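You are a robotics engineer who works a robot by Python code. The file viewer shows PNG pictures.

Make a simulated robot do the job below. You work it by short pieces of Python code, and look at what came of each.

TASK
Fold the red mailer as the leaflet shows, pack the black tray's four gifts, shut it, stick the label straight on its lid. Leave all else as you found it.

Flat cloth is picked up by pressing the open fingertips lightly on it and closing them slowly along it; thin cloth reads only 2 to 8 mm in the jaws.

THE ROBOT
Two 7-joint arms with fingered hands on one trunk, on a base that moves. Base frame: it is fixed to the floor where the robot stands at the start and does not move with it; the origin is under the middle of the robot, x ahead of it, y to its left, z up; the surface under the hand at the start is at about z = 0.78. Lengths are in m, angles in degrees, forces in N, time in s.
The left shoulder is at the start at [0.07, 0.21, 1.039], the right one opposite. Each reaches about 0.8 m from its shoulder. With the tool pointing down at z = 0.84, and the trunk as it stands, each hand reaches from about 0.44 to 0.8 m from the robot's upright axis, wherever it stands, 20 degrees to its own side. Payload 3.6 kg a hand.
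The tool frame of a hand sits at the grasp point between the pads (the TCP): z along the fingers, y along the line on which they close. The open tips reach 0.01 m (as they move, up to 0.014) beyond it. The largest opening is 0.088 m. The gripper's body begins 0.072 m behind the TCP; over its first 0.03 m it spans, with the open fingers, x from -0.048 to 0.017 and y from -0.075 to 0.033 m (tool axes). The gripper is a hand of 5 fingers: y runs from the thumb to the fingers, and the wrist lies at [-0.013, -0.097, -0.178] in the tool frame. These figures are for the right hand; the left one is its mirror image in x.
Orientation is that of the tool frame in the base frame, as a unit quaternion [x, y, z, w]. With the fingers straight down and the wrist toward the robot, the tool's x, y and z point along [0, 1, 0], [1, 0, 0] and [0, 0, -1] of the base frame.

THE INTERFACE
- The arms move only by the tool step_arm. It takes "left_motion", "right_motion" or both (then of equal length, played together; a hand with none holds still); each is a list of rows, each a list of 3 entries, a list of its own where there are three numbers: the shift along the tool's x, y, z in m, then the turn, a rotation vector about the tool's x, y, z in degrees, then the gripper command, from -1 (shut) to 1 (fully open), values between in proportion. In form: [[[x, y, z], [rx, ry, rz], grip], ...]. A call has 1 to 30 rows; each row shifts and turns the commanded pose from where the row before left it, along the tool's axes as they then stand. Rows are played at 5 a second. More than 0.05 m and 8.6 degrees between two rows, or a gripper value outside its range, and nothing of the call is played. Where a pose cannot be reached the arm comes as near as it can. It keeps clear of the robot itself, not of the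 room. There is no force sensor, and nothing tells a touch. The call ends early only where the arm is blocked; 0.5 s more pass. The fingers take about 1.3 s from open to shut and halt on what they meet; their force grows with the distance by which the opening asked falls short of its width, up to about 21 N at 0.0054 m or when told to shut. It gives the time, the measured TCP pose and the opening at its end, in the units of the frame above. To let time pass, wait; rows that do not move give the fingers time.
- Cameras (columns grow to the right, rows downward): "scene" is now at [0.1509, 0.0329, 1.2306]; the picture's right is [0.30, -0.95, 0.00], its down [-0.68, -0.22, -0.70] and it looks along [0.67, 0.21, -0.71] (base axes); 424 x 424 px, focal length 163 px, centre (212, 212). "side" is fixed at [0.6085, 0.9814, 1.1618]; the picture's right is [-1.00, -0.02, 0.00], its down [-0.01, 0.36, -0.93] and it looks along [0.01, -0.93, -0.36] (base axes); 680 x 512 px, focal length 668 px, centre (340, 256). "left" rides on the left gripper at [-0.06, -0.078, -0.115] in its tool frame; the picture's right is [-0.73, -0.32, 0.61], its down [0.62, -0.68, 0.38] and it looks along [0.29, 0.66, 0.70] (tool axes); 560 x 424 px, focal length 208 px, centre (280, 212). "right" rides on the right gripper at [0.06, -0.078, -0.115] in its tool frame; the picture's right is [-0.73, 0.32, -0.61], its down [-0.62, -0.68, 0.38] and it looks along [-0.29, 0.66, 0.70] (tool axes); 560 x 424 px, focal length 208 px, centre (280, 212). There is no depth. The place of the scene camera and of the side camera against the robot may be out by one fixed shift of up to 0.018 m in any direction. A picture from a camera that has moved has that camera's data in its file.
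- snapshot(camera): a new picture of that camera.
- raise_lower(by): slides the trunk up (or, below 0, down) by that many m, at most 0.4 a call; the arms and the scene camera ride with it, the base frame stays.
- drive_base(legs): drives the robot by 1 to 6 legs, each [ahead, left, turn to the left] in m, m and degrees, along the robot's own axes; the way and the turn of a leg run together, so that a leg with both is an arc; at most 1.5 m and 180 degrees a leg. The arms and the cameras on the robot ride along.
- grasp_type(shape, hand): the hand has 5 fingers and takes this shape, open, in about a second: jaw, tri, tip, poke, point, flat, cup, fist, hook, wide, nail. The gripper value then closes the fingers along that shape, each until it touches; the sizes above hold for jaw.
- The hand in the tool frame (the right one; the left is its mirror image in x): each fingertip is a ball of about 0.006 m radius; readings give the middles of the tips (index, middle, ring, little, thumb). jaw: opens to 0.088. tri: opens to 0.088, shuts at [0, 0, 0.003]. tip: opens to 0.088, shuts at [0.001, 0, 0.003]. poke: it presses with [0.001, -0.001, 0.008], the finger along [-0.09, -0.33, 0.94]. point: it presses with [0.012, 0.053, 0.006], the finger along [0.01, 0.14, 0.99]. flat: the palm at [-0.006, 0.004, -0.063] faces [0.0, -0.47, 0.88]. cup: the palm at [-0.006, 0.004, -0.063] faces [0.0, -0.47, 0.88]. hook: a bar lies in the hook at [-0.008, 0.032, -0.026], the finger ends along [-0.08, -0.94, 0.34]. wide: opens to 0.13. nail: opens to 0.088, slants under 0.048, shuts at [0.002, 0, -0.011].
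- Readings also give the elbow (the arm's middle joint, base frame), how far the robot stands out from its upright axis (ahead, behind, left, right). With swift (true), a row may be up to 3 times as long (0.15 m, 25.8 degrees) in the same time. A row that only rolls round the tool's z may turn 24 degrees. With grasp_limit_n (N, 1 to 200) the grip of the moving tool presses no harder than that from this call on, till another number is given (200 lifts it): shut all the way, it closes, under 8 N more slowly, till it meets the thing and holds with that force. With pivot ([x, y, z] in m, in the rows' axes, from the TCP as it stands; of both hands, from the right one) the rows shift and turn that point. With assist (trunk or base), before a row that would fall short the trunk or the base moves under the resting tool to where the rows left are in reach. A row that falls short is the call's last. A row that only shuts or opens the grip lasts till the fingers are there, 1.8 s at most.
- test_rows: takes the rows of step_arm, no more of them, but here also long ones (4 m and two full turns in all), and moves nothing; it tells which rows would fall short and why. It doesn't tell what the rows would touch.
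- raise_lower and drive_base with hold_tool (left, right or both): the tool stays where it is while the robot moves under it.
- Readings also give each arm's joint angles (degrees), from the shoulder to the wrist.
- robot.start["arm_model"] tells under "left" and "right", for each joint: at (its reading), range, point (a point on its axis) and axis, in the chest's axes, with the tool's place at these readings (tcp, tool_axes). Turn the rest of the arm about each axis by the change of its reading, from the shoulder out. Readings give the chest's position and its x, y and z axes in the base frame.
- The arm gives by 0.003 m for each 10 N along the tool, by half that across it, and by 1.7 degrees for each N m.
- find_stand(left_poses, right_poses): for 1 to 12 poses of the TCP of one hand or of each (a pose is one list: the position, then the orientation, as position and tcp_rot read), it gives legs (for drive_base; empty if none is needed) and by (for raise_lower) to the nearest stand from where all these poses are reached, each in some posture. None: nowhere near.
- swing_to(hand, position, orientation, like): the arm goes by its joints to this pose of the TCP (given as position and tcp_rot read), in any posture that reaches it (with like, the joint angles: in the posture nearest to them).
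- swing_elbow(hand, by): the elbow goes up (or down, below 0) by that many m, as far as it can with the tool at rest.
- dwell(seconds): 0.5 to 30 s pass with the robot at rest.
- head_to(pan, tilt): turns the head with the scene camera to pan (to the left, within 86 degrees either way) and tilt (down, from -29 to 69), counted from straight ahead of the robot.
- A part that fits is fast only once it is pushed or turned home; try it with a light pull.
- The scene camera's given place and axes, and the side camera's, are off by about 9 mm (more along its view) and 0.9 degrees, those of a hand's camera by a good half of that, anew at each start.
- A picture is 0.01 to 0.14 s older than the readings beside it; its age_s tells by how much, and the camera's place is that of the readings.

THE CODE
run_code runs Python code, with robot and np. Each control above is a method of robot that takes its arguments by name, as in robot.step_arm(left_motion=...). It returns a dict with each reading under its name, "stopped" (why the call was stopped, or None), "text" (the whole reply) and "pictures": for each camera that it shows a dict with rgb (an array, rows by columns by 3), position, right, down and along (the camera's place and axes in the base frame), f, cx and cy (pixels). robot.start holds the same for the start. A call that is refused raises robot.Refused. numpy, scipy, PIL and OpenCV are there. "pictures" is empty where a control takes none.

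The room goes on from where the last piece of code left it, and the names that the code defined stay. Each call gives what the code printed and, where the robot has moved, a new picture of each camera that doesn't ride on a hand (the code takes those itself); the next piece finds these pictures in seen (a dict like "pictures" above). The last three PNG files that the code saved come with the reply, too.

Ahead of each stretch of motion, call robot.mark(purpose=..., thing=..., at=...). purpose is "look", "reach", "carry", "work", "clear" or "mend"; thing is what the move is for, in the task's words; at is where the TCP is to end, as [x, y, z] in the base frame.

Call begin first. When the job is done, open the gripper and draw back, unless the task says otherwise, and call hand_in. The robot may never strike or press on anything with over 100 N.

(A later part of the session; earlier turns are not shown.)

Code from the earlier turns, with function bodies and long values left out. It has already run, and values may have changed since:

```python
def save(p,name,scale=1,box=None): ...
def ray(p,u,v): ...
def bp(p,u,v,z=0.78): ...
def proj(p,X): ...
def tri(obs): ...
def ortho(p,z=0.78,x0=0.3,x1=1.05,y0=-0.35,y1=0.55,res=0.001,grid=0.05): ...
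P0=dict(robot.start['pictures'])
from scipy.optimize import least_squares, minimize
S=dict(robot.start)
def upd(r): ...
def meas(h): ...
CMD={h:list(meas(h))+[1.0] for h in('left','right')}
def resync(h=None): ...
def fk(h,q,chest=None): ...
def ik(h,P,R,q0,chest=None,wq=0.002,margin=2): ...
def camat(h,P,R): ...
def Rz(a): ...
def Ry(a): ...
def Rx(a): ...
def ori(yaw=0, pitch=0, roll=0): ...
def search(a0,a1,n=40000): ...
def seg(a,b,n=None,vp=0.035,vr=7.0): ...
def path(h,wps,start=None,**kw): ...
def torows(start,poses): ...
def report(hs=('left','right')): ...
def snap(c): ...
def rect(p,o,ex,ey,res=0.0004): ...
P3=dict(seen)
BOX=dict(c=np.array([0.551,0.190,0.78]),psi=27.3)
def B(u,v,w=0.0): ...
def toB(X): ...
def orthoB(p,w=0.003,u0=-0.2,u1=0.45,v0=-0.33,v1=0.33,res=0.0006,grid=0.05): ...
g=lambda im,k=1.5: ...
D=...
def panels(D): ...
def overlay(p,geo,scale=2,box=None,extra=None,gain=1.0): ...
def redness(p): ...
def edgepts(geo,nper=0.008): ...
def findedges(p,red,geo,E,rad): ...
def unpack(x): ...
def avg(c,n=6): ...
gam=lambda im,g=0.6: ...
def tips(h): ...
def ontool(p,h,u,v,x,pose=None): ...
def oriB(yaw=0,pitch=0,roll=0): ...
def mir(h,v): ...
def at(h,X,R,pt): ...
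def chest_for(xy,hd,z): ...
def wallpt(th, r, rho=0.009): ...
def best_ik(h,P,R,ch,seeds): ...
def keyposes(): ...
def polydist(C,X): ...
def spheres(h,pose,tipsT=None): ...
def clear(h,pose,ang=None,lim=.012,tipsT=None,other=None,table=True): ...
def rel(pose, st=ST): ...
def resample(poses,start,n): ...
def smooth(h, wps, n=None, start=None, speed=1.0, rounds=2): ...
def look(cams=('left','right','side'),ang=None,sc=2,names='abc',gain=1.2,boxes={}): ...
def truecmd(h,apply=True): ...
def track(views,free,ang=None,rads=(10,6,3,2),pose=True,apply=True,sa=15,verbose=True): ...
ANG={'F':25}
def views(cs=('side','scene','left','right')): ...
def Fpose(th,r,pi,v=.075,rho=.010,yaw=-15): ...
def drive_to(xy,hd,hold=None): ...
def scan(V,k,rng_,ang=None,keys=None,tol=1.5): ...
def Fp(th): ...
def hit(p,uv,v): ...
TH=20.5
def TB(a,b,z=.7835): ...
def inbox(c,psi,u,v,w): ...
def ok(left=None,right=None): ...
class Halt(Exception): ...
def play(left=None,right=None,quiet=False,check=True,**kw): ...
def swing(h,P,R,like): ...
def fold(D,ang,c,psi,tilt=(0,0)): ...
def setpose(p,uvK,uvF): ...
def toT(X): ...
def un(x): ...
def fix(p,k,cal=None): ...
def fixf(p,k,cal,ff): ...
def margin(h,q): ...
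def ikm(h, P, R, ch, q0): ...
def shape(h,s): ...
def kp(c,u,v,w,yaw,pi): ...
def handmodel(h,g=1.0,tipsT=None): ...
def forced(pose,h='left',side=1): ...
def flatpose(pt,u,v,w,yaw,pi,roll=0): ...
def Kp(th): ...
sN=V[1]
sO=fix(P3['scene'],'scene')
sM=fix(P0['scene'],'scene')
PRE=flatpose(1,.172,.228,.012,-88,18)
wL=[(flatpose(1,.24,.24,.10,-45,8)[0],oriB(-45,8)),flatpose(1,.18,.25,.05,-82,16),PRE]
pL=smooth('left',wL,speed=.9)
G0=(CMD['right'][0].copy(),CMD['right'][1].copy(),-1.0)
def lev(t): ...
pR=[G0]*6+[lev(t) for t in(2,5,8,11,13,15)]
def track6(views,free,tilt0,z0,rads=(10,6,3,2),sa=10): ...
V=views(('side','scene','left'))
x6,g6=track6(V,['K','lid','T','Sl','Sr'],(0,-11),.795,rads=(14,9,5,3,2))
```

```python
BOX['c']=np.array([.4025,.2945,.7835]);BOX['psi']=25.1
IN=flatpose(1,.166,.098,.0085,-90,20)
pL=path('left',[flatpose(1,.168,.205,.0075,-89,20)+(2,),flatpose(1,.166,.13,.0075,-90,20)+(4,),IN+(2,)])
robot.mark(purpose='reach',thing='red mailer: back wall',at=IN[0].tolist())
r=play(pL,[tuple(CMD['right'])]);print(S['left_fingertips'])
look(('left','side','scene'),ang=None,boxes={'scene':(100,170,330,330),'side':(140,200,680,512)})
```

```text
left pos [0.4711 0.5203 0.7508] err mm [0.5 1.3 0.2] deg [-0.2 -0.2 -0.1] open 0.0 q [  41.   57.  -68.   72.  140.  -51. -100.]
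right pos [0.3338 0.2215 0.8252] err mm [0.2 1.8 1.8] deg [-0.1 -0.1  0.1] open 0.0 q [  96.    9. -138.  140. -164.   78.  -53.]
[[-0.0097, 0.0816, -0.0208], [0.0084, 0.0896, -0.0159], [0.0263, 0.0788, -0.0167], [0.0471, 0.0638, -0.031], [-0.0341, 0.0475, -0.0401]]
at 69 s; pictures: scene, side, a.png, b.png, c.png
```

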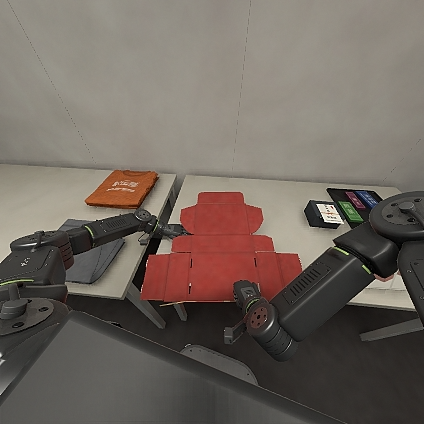

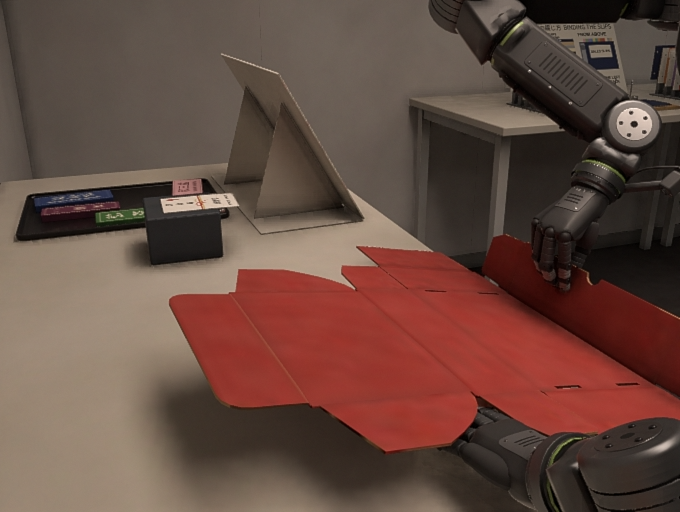

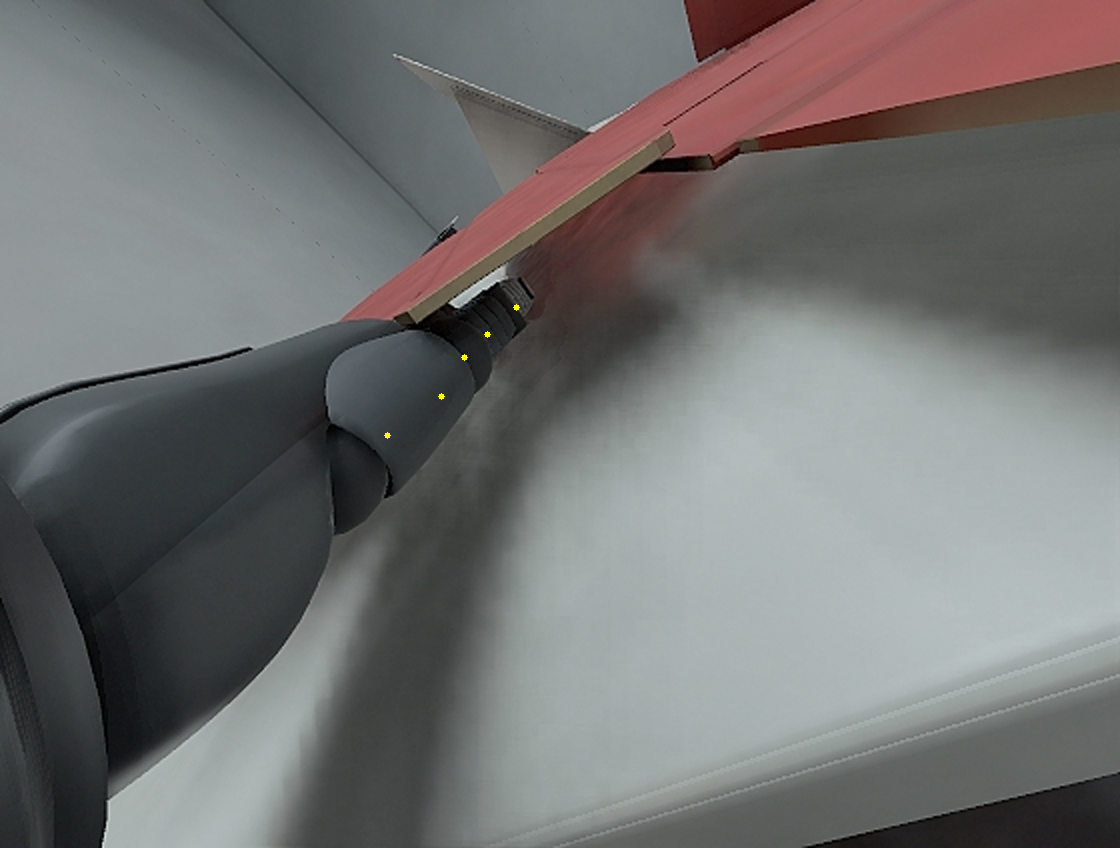

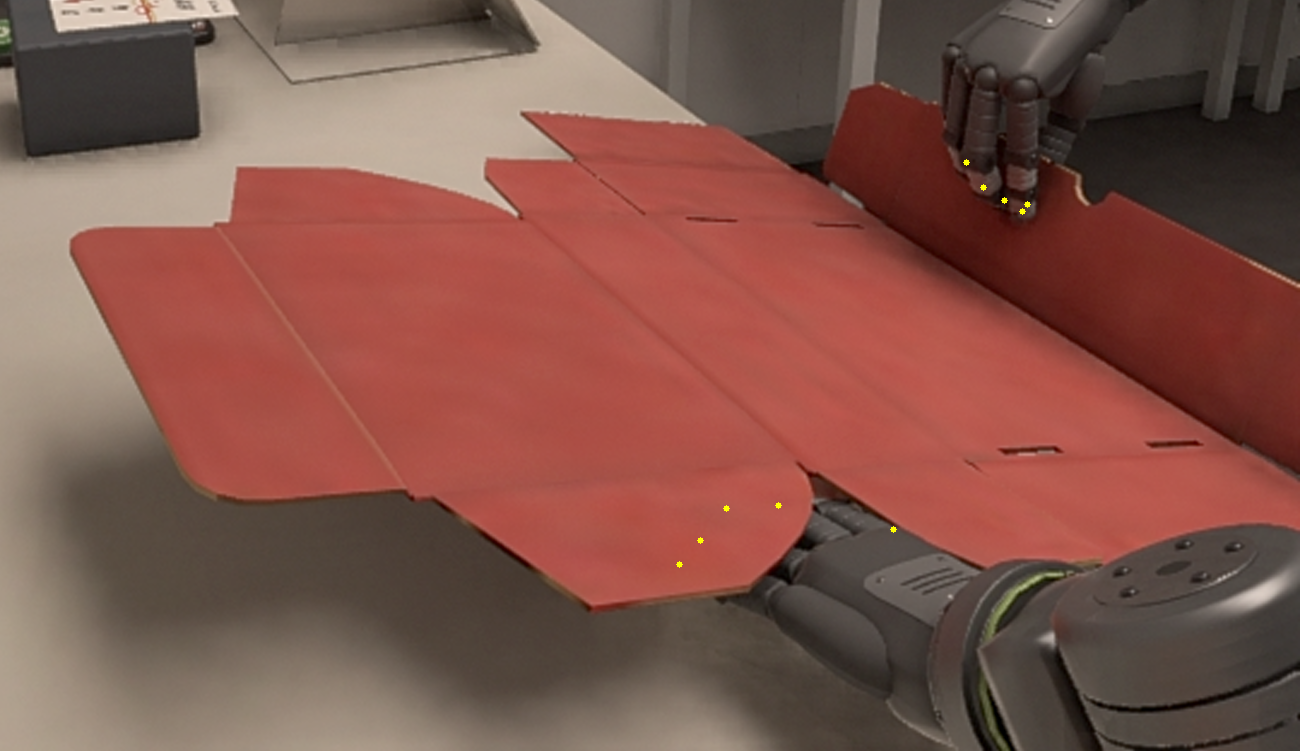

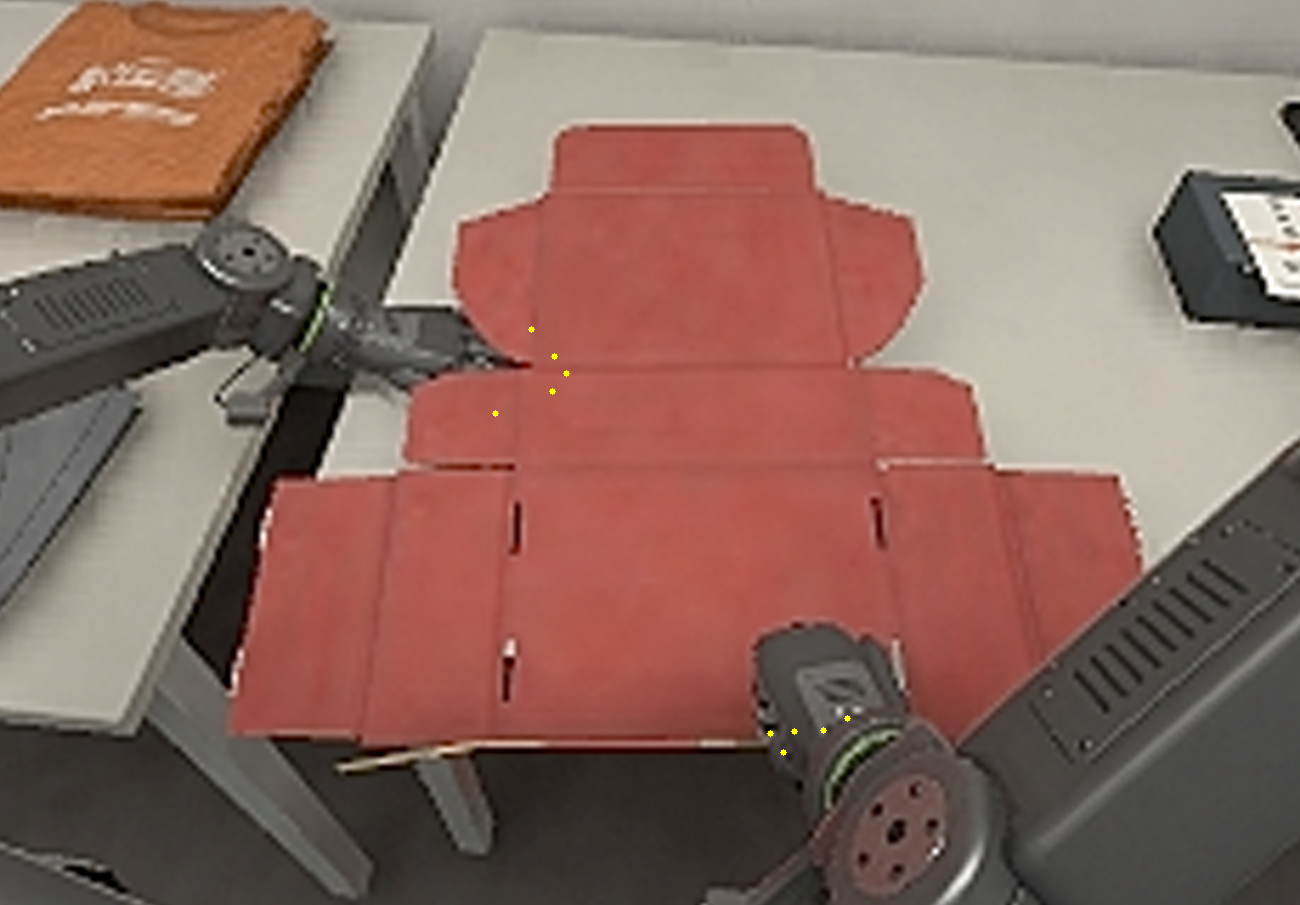

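```python
FLAT=np.array([mir('left',t) for t in S['left_fingertips']])
dM=Rz(TH)@[.066,-.022,0]
r0=CMD['right'][0].copy();r0[2]=G0[0][2]-.002;l0=CMD['left'][0]+[0,0,.003]
pR=path('right',[(r0+dM*.08,None,-1,2),(r0+dM,None,-1,5)]);pL=path('left',[(l0+dM*.08,None,1,2),(l0+dM,None,1,5)])
robot.mark(purpose='carry',thing='red mailer',at=(r0+dM).tolist())
r=play(pL,pR)
BOX['c']=BOX['c']+dM
V=views(('side','scene','left'))
x6,g6=track6(V,['K','lid','eKl','Dl'],(0,-12),.80,rads=(14,9,5,3,2))
save(overlay(V[0],g6,2,(60,100,680,512),gain=1.4),'a.png');save(overlay(V[1],g6,5,(100,160,330,330)),'b.png')
```

```text
left pos [0.5399 0.5224 0.7518] err mm [-0.2  0.9 -1.8] deg [-0.  -0.2 -0.1] open 0.0804 q [  51.   44.  -70.   50.  138.  -60. -101.]
right pos [0.4028 0.2231 0.8317] err mm [-0.3  0.9  0. ] deg [-0.1  0.1 -0. ] open 0.0 q [  96.   21. -132.  132. -160.   65.  -68.]
[0.4632 0.2944 0.7973] [ 25.1  -0.6 -10.5   0.2  -1.1   5.4   3.5] [143, 138, 55] 0.29
at 71 s; pictures: scene, side, a.png, b.png
```

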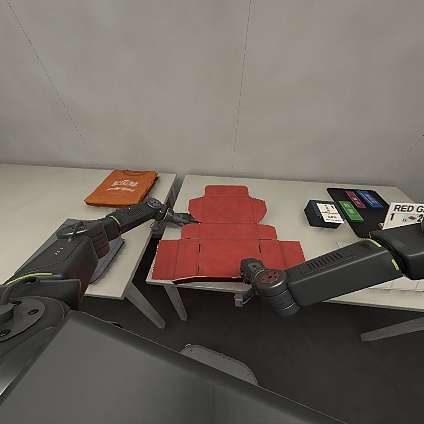

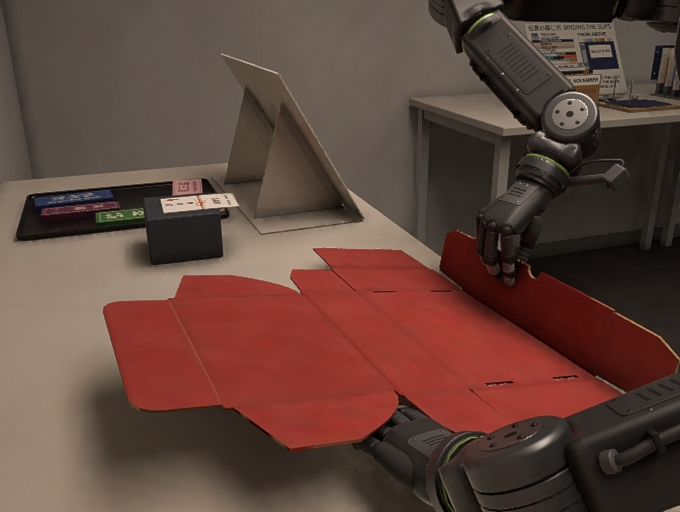

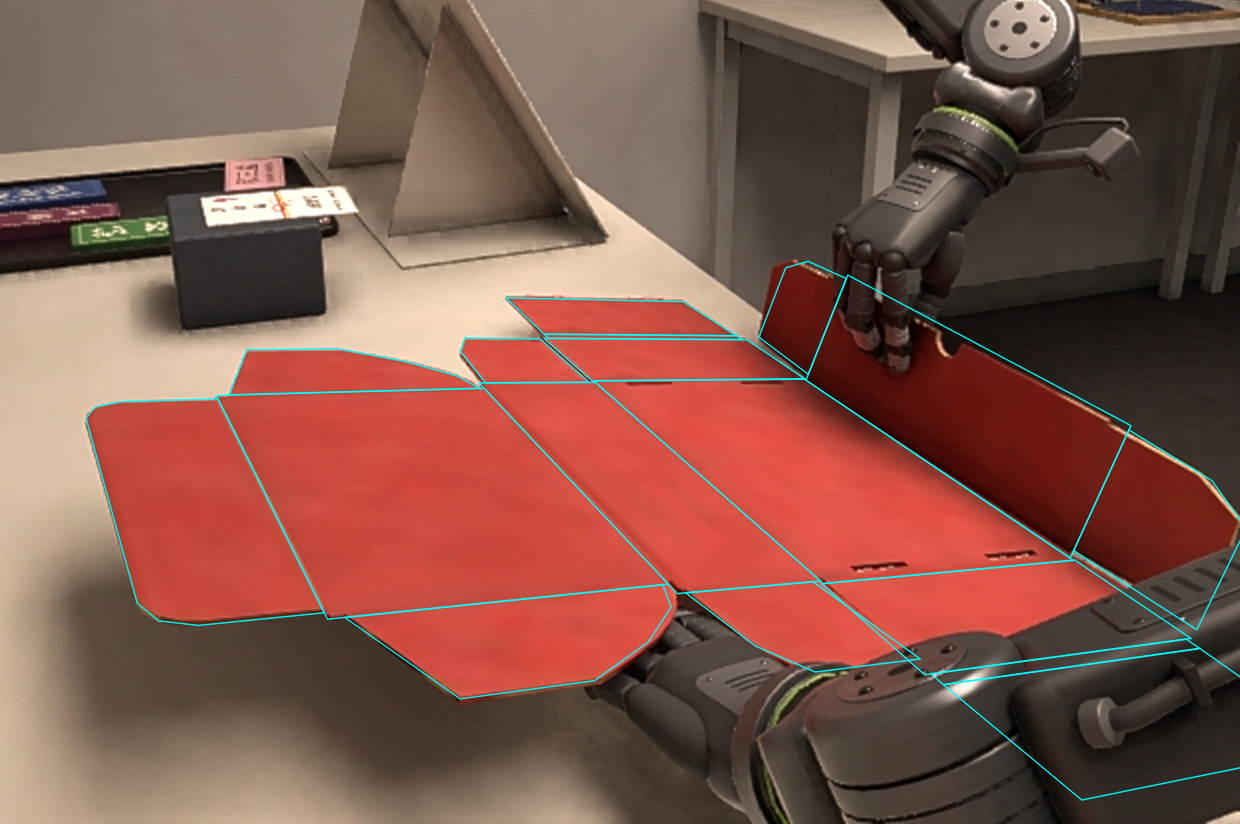

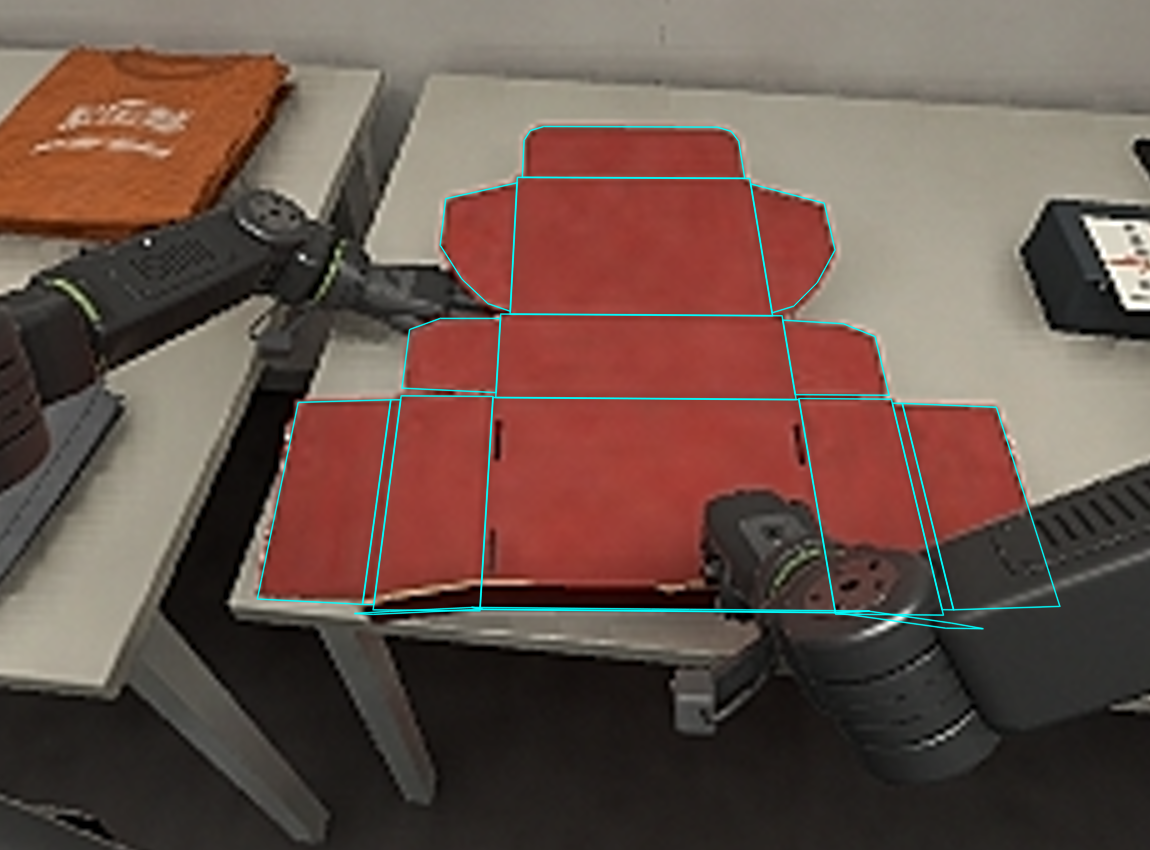

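```python
BOX['c']=np.array([.4645,.295,.7835]);BOX['psi']=25.1
TH4=np.array([0,-.027,.0027])
def Hd(pi,dz=-.005,yaw=30,uv=(-.055,.012)):
    R=oriB(yaw,pi);return (at('right',B(uv[0],uv[1],.0055+dz),R,TH4),R,-.1)
def Kp(th):
    r=np.interp(th,[45,80],[.052,.063]);o,w=wallpt(th,r,.0095)
    return flatpose(4,D['b']+o,np.interp(th,[45,70],[.110,.101]),w,np.interp(th,[45,100],[-91,-98]),np.interp(th,[45,90,140],[19,12,5]))
for th in(40,45,60,80,100,120,138):print(th,forced(Kp(th)),clear('right',Hd(np.interp(th,[105,135],[0,15])),{'F':80,'K':th},.004,table=False,other=Kp(th)))
p0=CMD['right'][0].copy()
wR=[(p0+[0,0,.045],None,-.5),(Hd(0,.085)[0],Hd(0)[1],-.1),Hd(0,.03)]
pR=[(p0,CMD['right'][1],-.6)];pR+=smooth('right',wR,start=pR[0],speed=.7)
pR2=seg(Hd(0,.03),Hd(0,.012),2)+seg(Hd(0,.012),Hd(0,-.0055),4)
pL2=path('left',[Kp(42)+(6,)])
ths=(50,58,66,74,82,90,98,106,114,122,129,135,139)
print(ok([tuple(CMD['left'])]*len(pR)+pL2+[Kp(t) for t in ths],pR+pR2+[Hd(np.interp(t,[100,130],[0,15])) for t in ths]))
```

```text
40 ('K 41 by i r=0.087 v=0.118', 'ear', -3, 'low 10') ['base~mt -6']
45 ('K 45 by tht r=0.053 v=0.110', 'ear', -4, 'low 14') ['base~mt -6']
60 ('K 60 by tht r=0.058 v=0.105', 'ear', -20, 'low 27') ['base~mt -6']
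80 ('K 80 by tht r=0.064 v=0.101', 'ear', -58, 'low 41') ['base~mt -6']
100 ('K 100 by tht r=0.064 v=0.101', 'ear', -50, 'low 42') ['base~mt -6']
120 ('K 120 by tht r=0.064 v=0.101', 'ear', -46, 'low 36') ['base~tht -6']
138 ('K 138 by tht r=0.064 v=0.101', 'ear', -43, 'low 25') ['base~tht -6', 'lid~palm -13', 'T~wrist -13']
OK
at 71 s; pictures: scene, side
```

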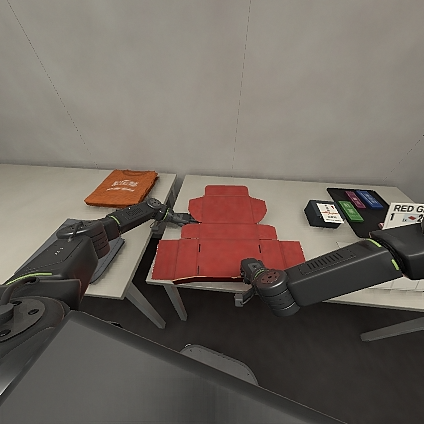

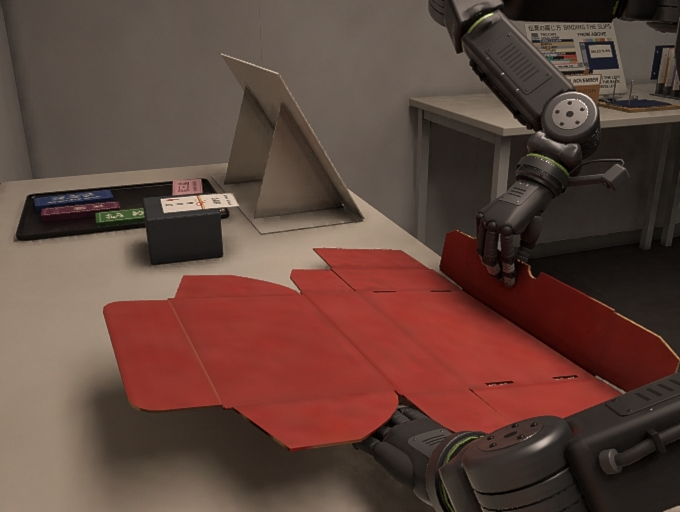

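```python
L0=tuple(CMD['left'])
robot.mark(purpose='reach',thing='red mailer: base panel',at=Hd(0)[0].tolist())
r=play([L0],pR[:1],quiet=True)
r=play([L0],pR[1:]+pR2[:2])
robot.mark(purpose='work',thing='red mailer: back wall',at=Kp(45)[0].tolist())
r=play(path('left',[Kp(43)+(5,)]),seg(Hd(0,.012),Hd(0,-.0055),5));print(S['right_fingertips'],S['left_fingertips'])
ANG.update(K=40,lid=0,eKl=5)
V=views(('side','scene'));scan(V,'K',np.arange(15,55,1.5),keys=['T','Dl','Dr','eKr'])
x6,g6=track6(V,['K','lid','eKl','Dl'],(0,-.5),.784,rads=(8,5,3,2))
save(overlay(V[0],g6,2,(60,60,680,512),gain=1.4),'a.png');save(overlay(V[1],g6,5,(100,140,330,330)),'b.png')
```

```text
left pos [0.5396 0.5226 0.7513] err mm [-0.5  1.1 -2.3] deg [-0.  -0.2  0. ] open 0.0803 q [  51.   44.  -72.   50.  140.  -60. -102.]
right pos [0.4247 0.3063 0.8042] err mm [-0.4  1.6  0.5] deg [-0.2  0.1  0.1] open 0.0391 q [  90.   14. -124.  111. -149.   44.  -96.]
left pos [0.5503 0.4916 0.7578] err mm [ 0.2  0.5 -0.8] deg [-0.5 -0.1 -0. ] open 0.0803 q [ 52.  42. -72.  53. 137. -57. -98.]
right pos [0.4256 0.3076 0.7968] err mm [ 0.5  2.9 10.6] deg [ 1.  -1.1  0.1] open 0.0383 q [  88.   14. -124.  110. -153.   45.  -95.]
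[[0.0054, 0.0244, 0.0029], [-0.0099, 0.0231, 0.0029], [-0.0232, 0.0254, -0.0004], [-0.0364, 0.0272, -0.0098], [-0.0006, -0.0262, 0.003]] [[-0.0097, 0.0802, -0.0201], [0.0089, 0.0905, -0.018], [0.0272, 0.0783, -0.0166], [0.0471, 0.0638, -0.031], [-0.0341, 0.0475, -0.0401]]
scan K 37.5 28.1
[0.5211 0.2977 0.8013] [ 32.4  -0.1 -16.   -0.4   1.3  13.3   1.1] [128, 132] 0.2
at 77 s; pictures: scene, side, a.png, b.png
```

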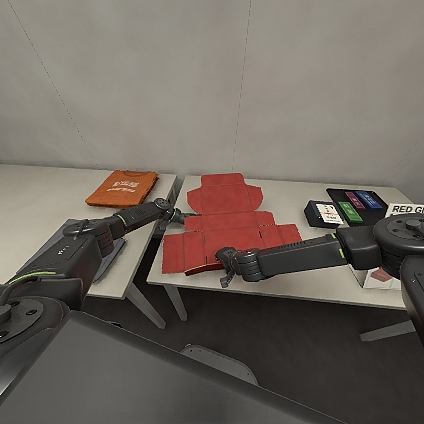

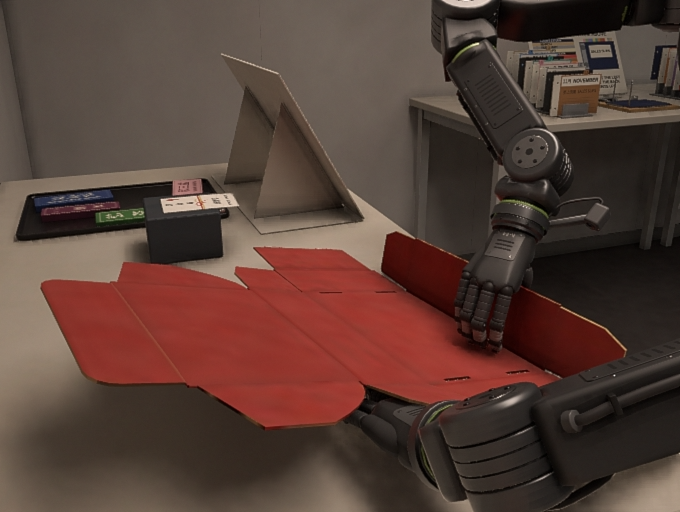

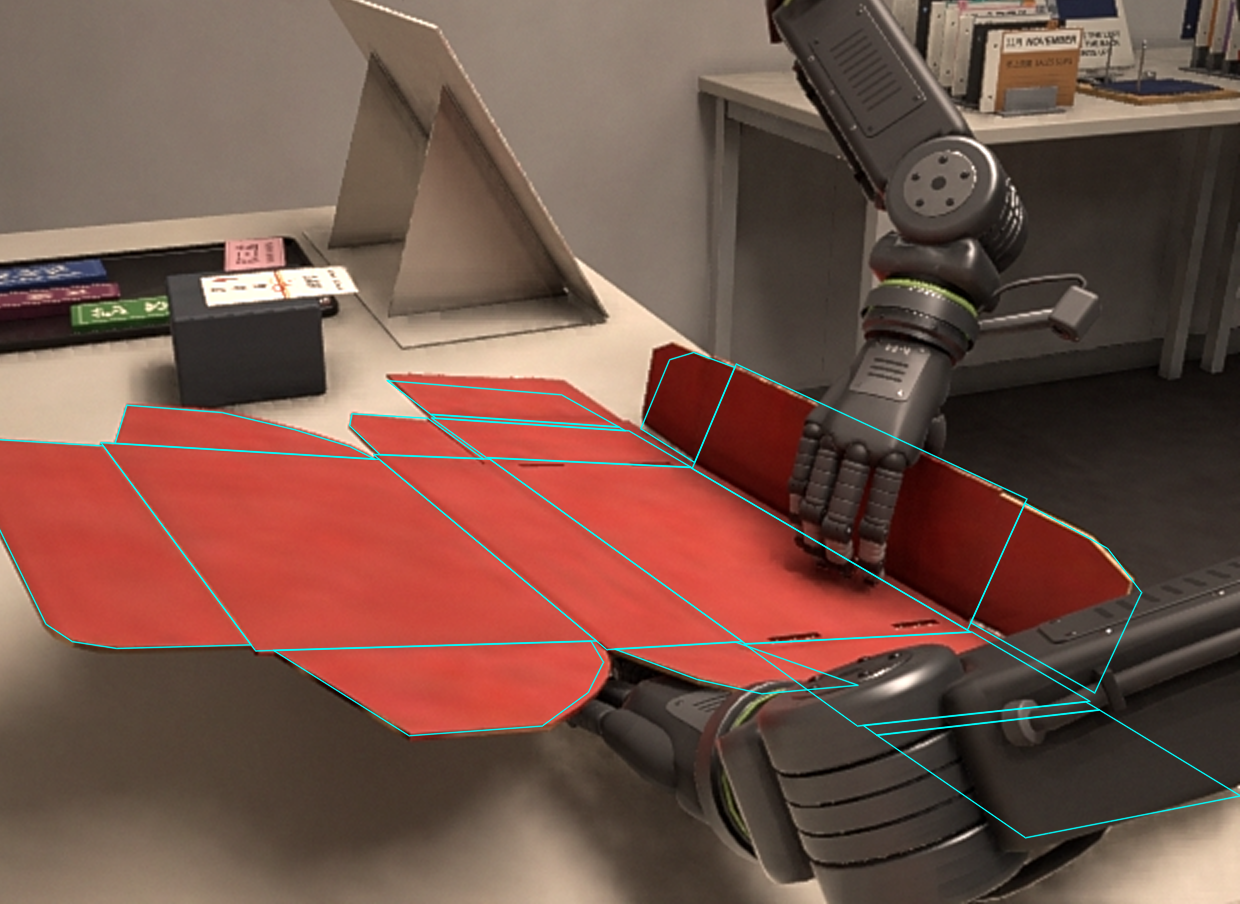

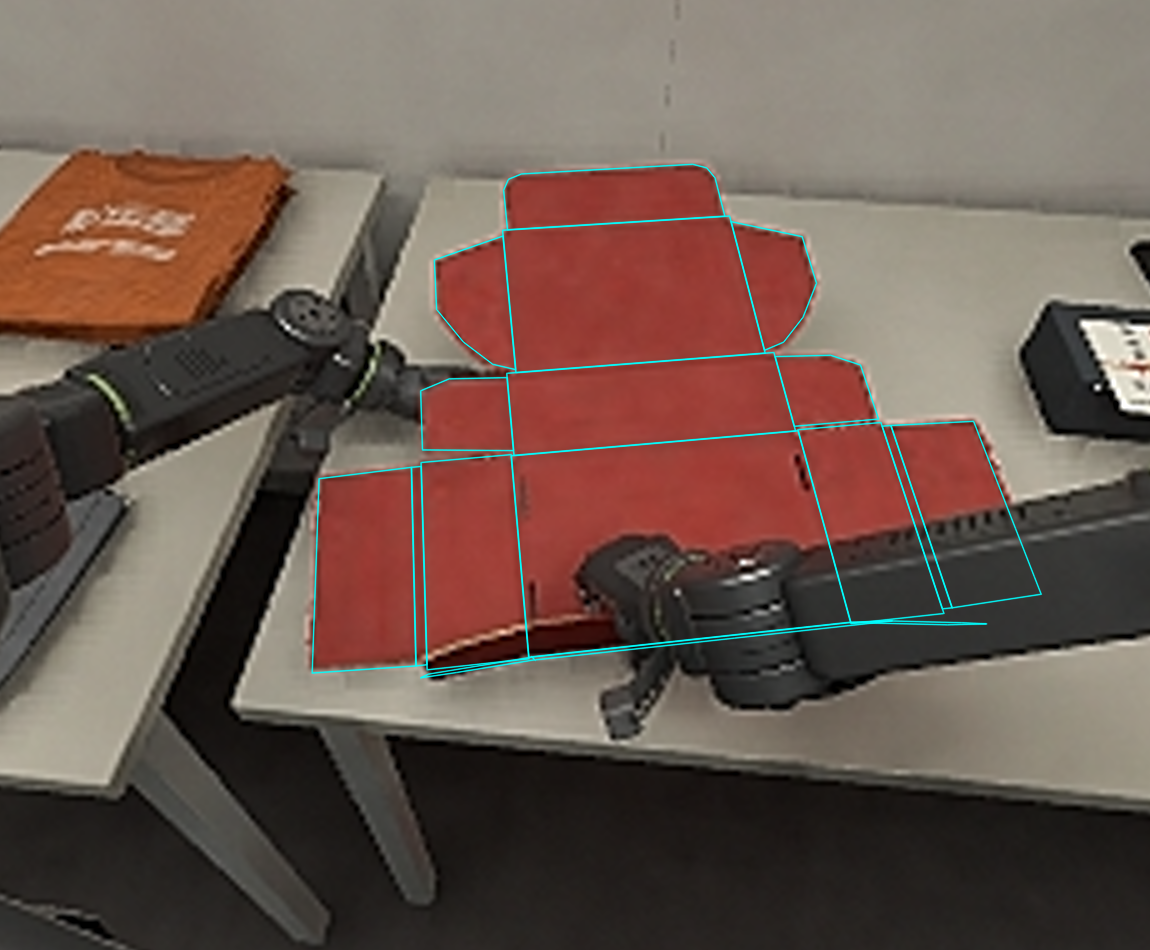

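```python
BOX['c']=np.array([.5211+.0027,.2977+.0017,.7835]);BOX['psi']=32.4
print(np.array([toB(t) for t in tips('right')]).round(3));print(np.array([toB(t) for t in tips('left')]).round(3))
look(('right','left'),ang=None)
```

```text
[[-0.058  0.074  0.011]
 [-0.053  0.059  0.011]
 [-0.046  0.048  0.014]
 [-0.04   0.036  0.024]
 [-0.102  0.049  0.01 ]]
[[0.106 0.081 0.02 ]
 [0.123 0.068 0.021]
 [0.143 0.077 0.016]
 [0.165 0.092 0.025]
 [0.087 0.122 0.028]]
at 77 s; pictures: a.png, b.png
```

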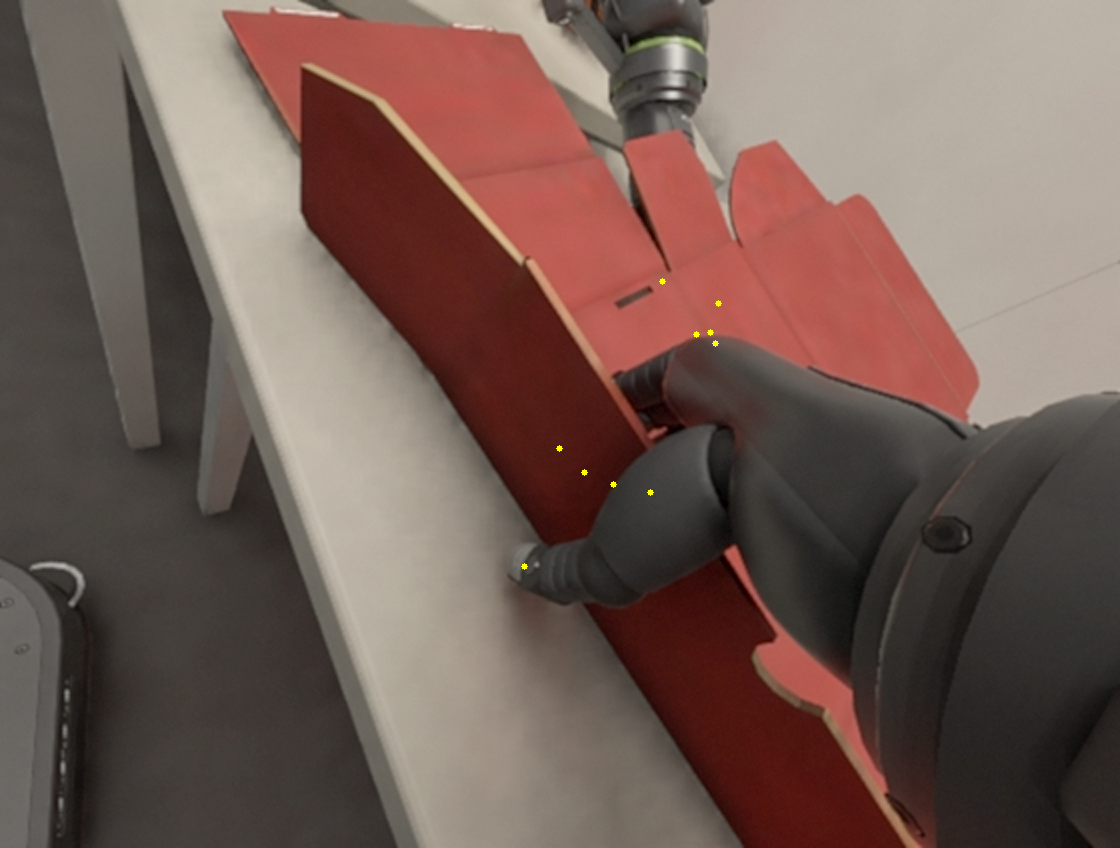

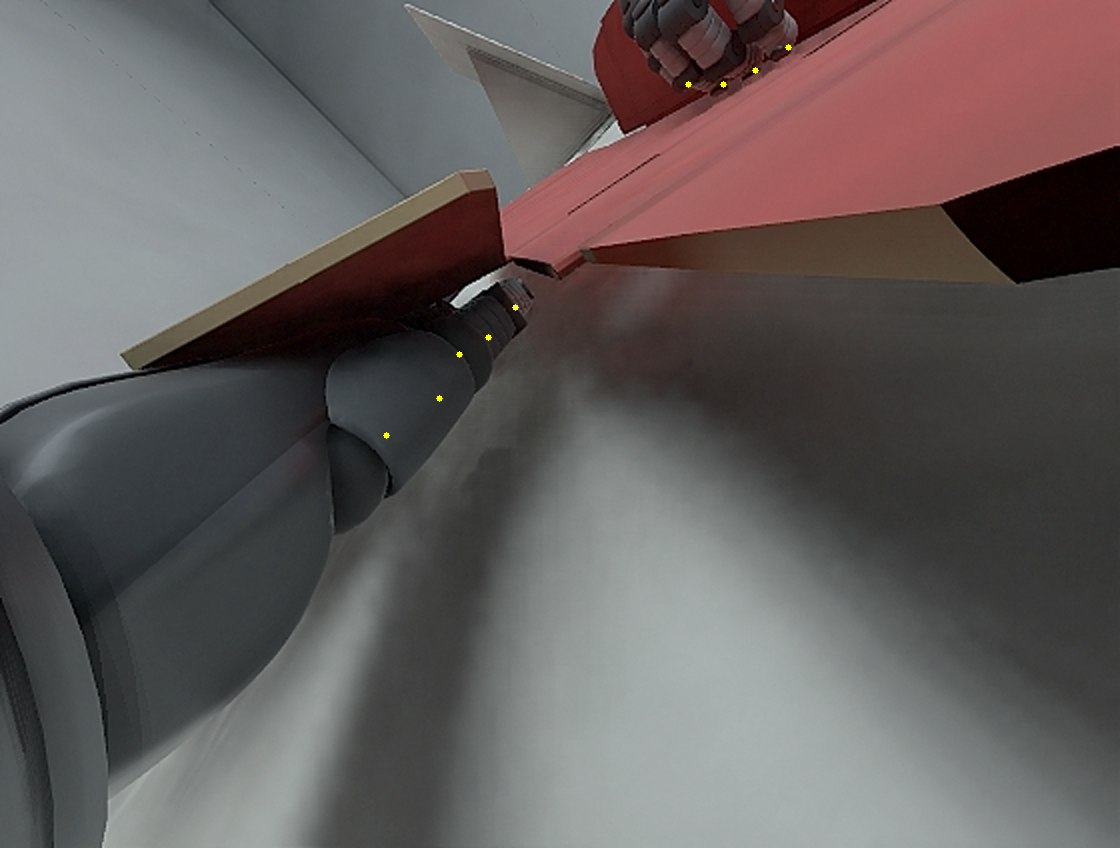

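```python
Rp=Rz(29)@ori(0,3);gp=B(-.088,.058,.05)
cW=np.array([.474,.297,.7835]);ge=inbox(cW,27,-.088,.058,.05)
L0=tuple(CMD['left'])
pR=path('right',[(CMD['right'][0]+[0,0,.02],None,-.1,1),(gp,Rp,-.1,4)])
pull=seg((gp,Rp,-1),(ge,Rz(-2)@Rp,-1),5);print(ok([L0],pR+pull))
robot.mark(purpose='mend',thing='red mailer, pushed out of place',at=ge.tolist())
r=play([L0],pR,quiet=True);r=play([L0],[(gp,Rp,-1)],quiet=True);r=play([L0],pull)
BOX['c']=cW.copy();BOX['psi']=28;ANG.update(K=0,lid=0,eKl=8)
V=views(('side','scene'))
x6,g6=track6(V,['K','lid','eKl','Dl'],(0,-14),.80,rads=(14,9,5,3,2))
save(overlay(V[0],g6,2,(40,60,680,512),gain=1.4),'a.png');save(overlay(V[1],g6,5,(100,140,330,330)),'b.png')
```

```text
OK
left pos [0.5515 0.4915 0.758 ] err mm [ 1.4  0.4 -0.6] deg [-0.2  0.   0. ] open 0.0803 q [ 52.  43. -73.  55. 137. -56. -97.]
right pos [0.3689 0.3095 0.8327] err mm [-0.4  0.8 -0.8] deg [-0.  -0.  -0.1] open 0.0006 q [  90.    3. -121.  122. -147.   80.  -62.]
[0.4651 0.2829 0.8133] [22.7  8.7 -1.3 -3.1  0.8  5.9  0.7] [136, 128] 0.26
at 81 s; pictures: scene, side, a.png, b.png
```

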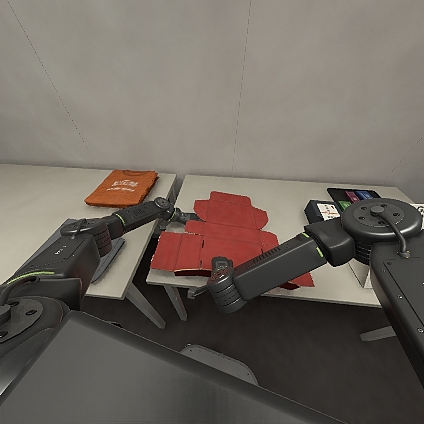

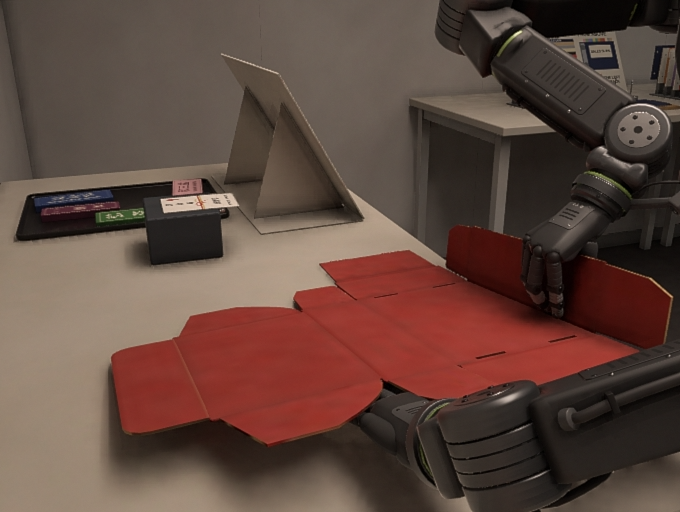

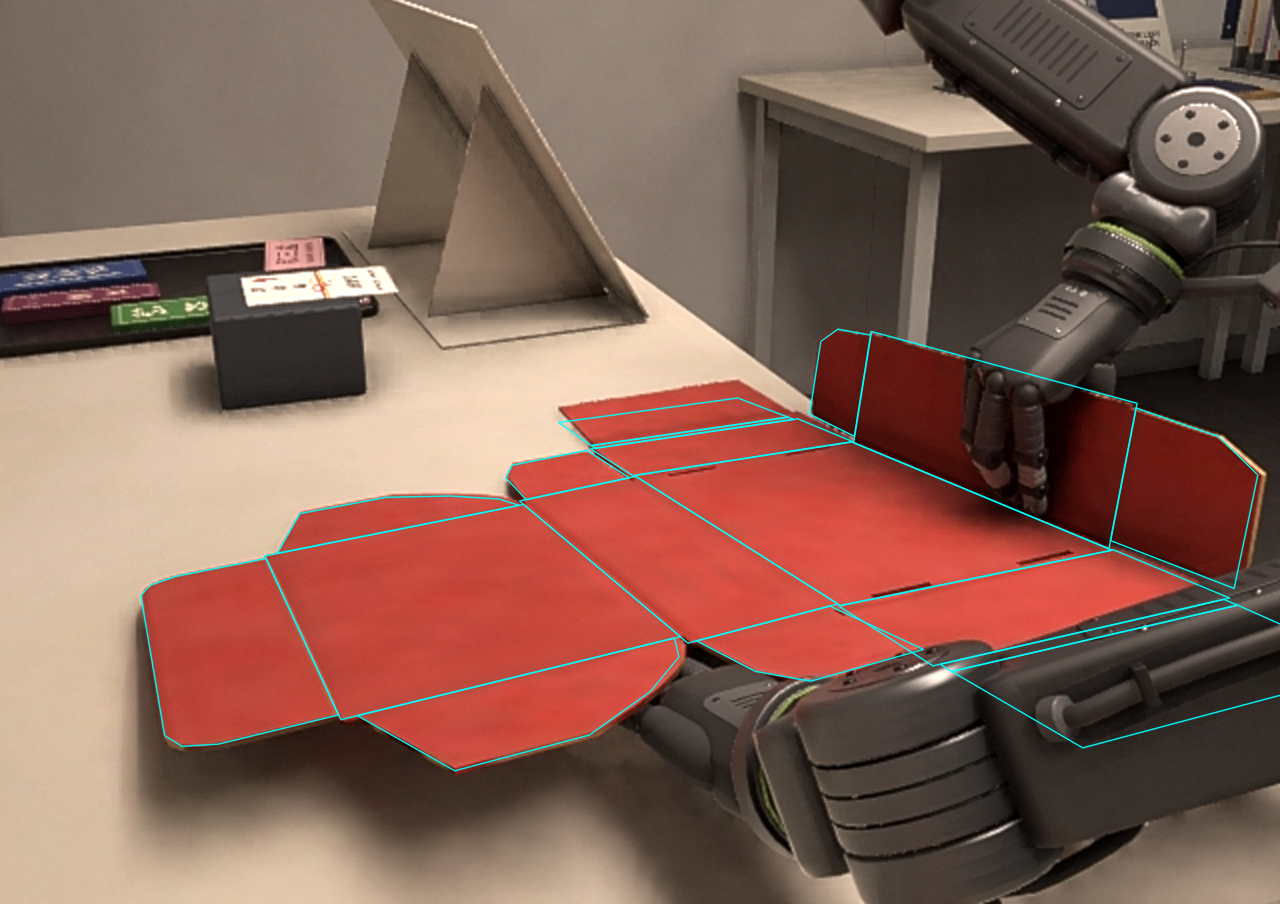

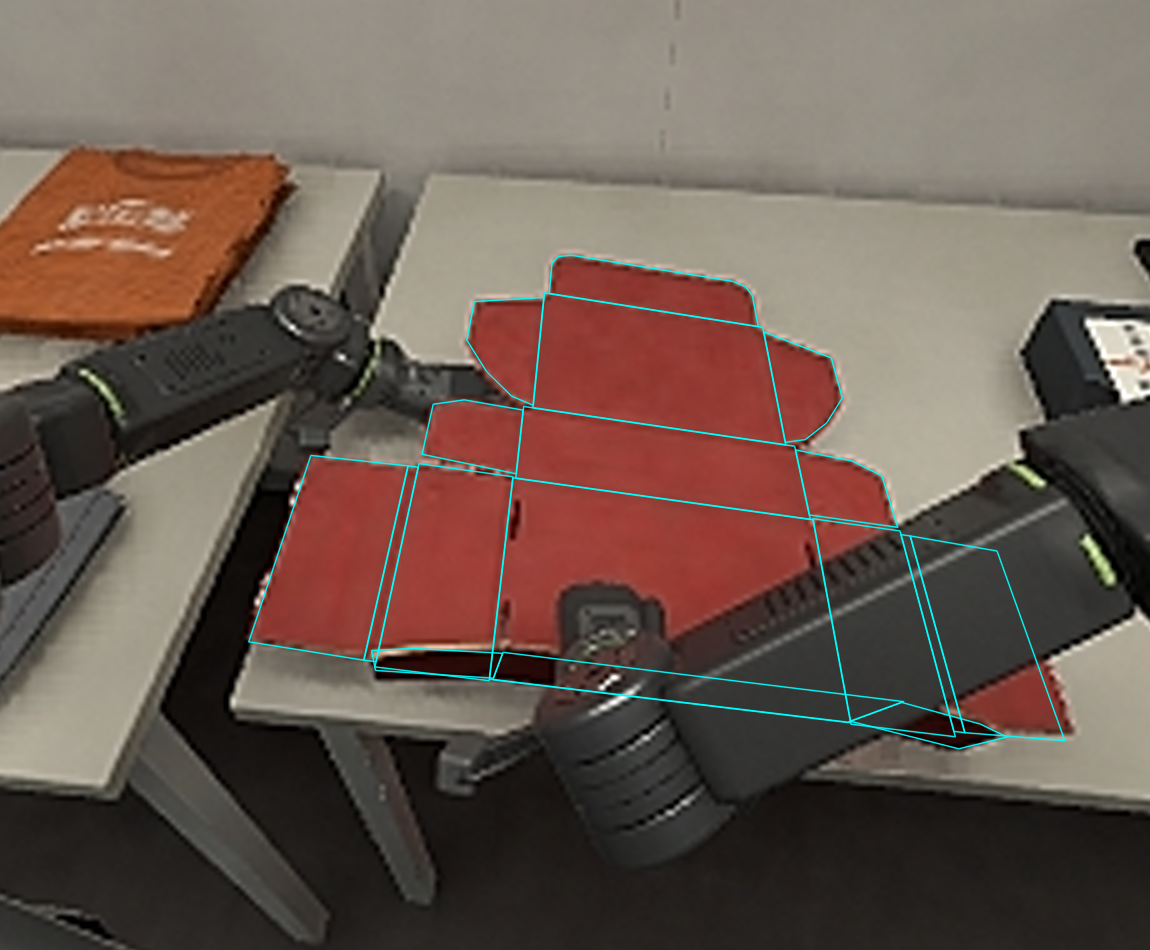

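```python
BOX['c']=np.array([.4651,.2829,.7835]);BOX['psi']=22.7
print(toB(meas('right')[0]).round(3),np.array([toB(t) for t in g6['base'][0]]).round(3).tolist())
p0=toB(CMD['right'][0]);Rq=CMD['right'][1];L0=tuple(CMD['left'])
dn=(B(p0[0]+.002,p0[1],.016),Rq,-1)
R10=oriB(12,10)
pR=seg(tuple(CMD['right']),dn,3)+[(dn[0],Rq,.2)]+seg((dn[0],Rq,.2),(B(-.106,p0[1]-.005,.022),R10,1),3)+seg((B(-.106,p0[1]-.005,.022),R10,1),(B(-.122,p0[1]-.01,.10),oriB(20,10),1),4)
print(ok([L0],pR))
robot.mark(purpose='mend',thing='red mailer: set the front down and let go',at=pR[-1][0].tolist())
r=play([L0],pR[:7])
look(('right',),ang=None,names='a')
r=play([L0],pR[7:])
V=views(('side','scene'));ANG.update(K=0)
x6,g6=track6(V,['K','lid','eKl','Dl','F'],(0,-13),.80,rads=(14,9,5,3,2))
save(overlay(V[0],g6,2,(40,60,680,512),gain=1.4),'b.png');look(('right',),ang=None,names='c')
```

```text
[-0.078  0.062  0.049] [[-0.082, -0.124, 0.009], [-0.082, 0.124, 0.047], [0.082, 0.124, 0.051], [0.082, -0.124, 0.013]]
OK
left pos [0.5514 0.4912 0.7579] err mm [ 1.3  0.1 -0.7] deg [-0.2  0.   0. ] open 0.0803 q [ 53.  43. -73.  54. 137. -56. -97.]
right pos [0.3457 0.2949 0.8045] err mm [-0.1  1.4 -1. ] deg [-0.3  0.1  0. ] open 0.0852 q [  89.   -1. -133.  126. -164.   81.  -53.]
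left pos [0.5515 0.4914 0.7579] err mm [ 1.4  0.3 -0.7] deg [-0.2  0.   0. ] open 0.0803 q [ 53.  43. -73.  54. 137. -56. -97.]
right pos [0.3327 0.2836 0.8826] err mm [-0.2  0.9 -0.9] deg [-0.2 -0.2  0.1] open 0.0851 q [ 102.    4. -127.  139. -158.   78.  -58.]
[0.4644 0.2784 0.8141] [22.8  8.8 -1.8 -3.9  1.3  3.3  0.5 74.4] [140, 128] 0.26
at 86 s; pictures: scene, side, a.png, b.png, c.png
```

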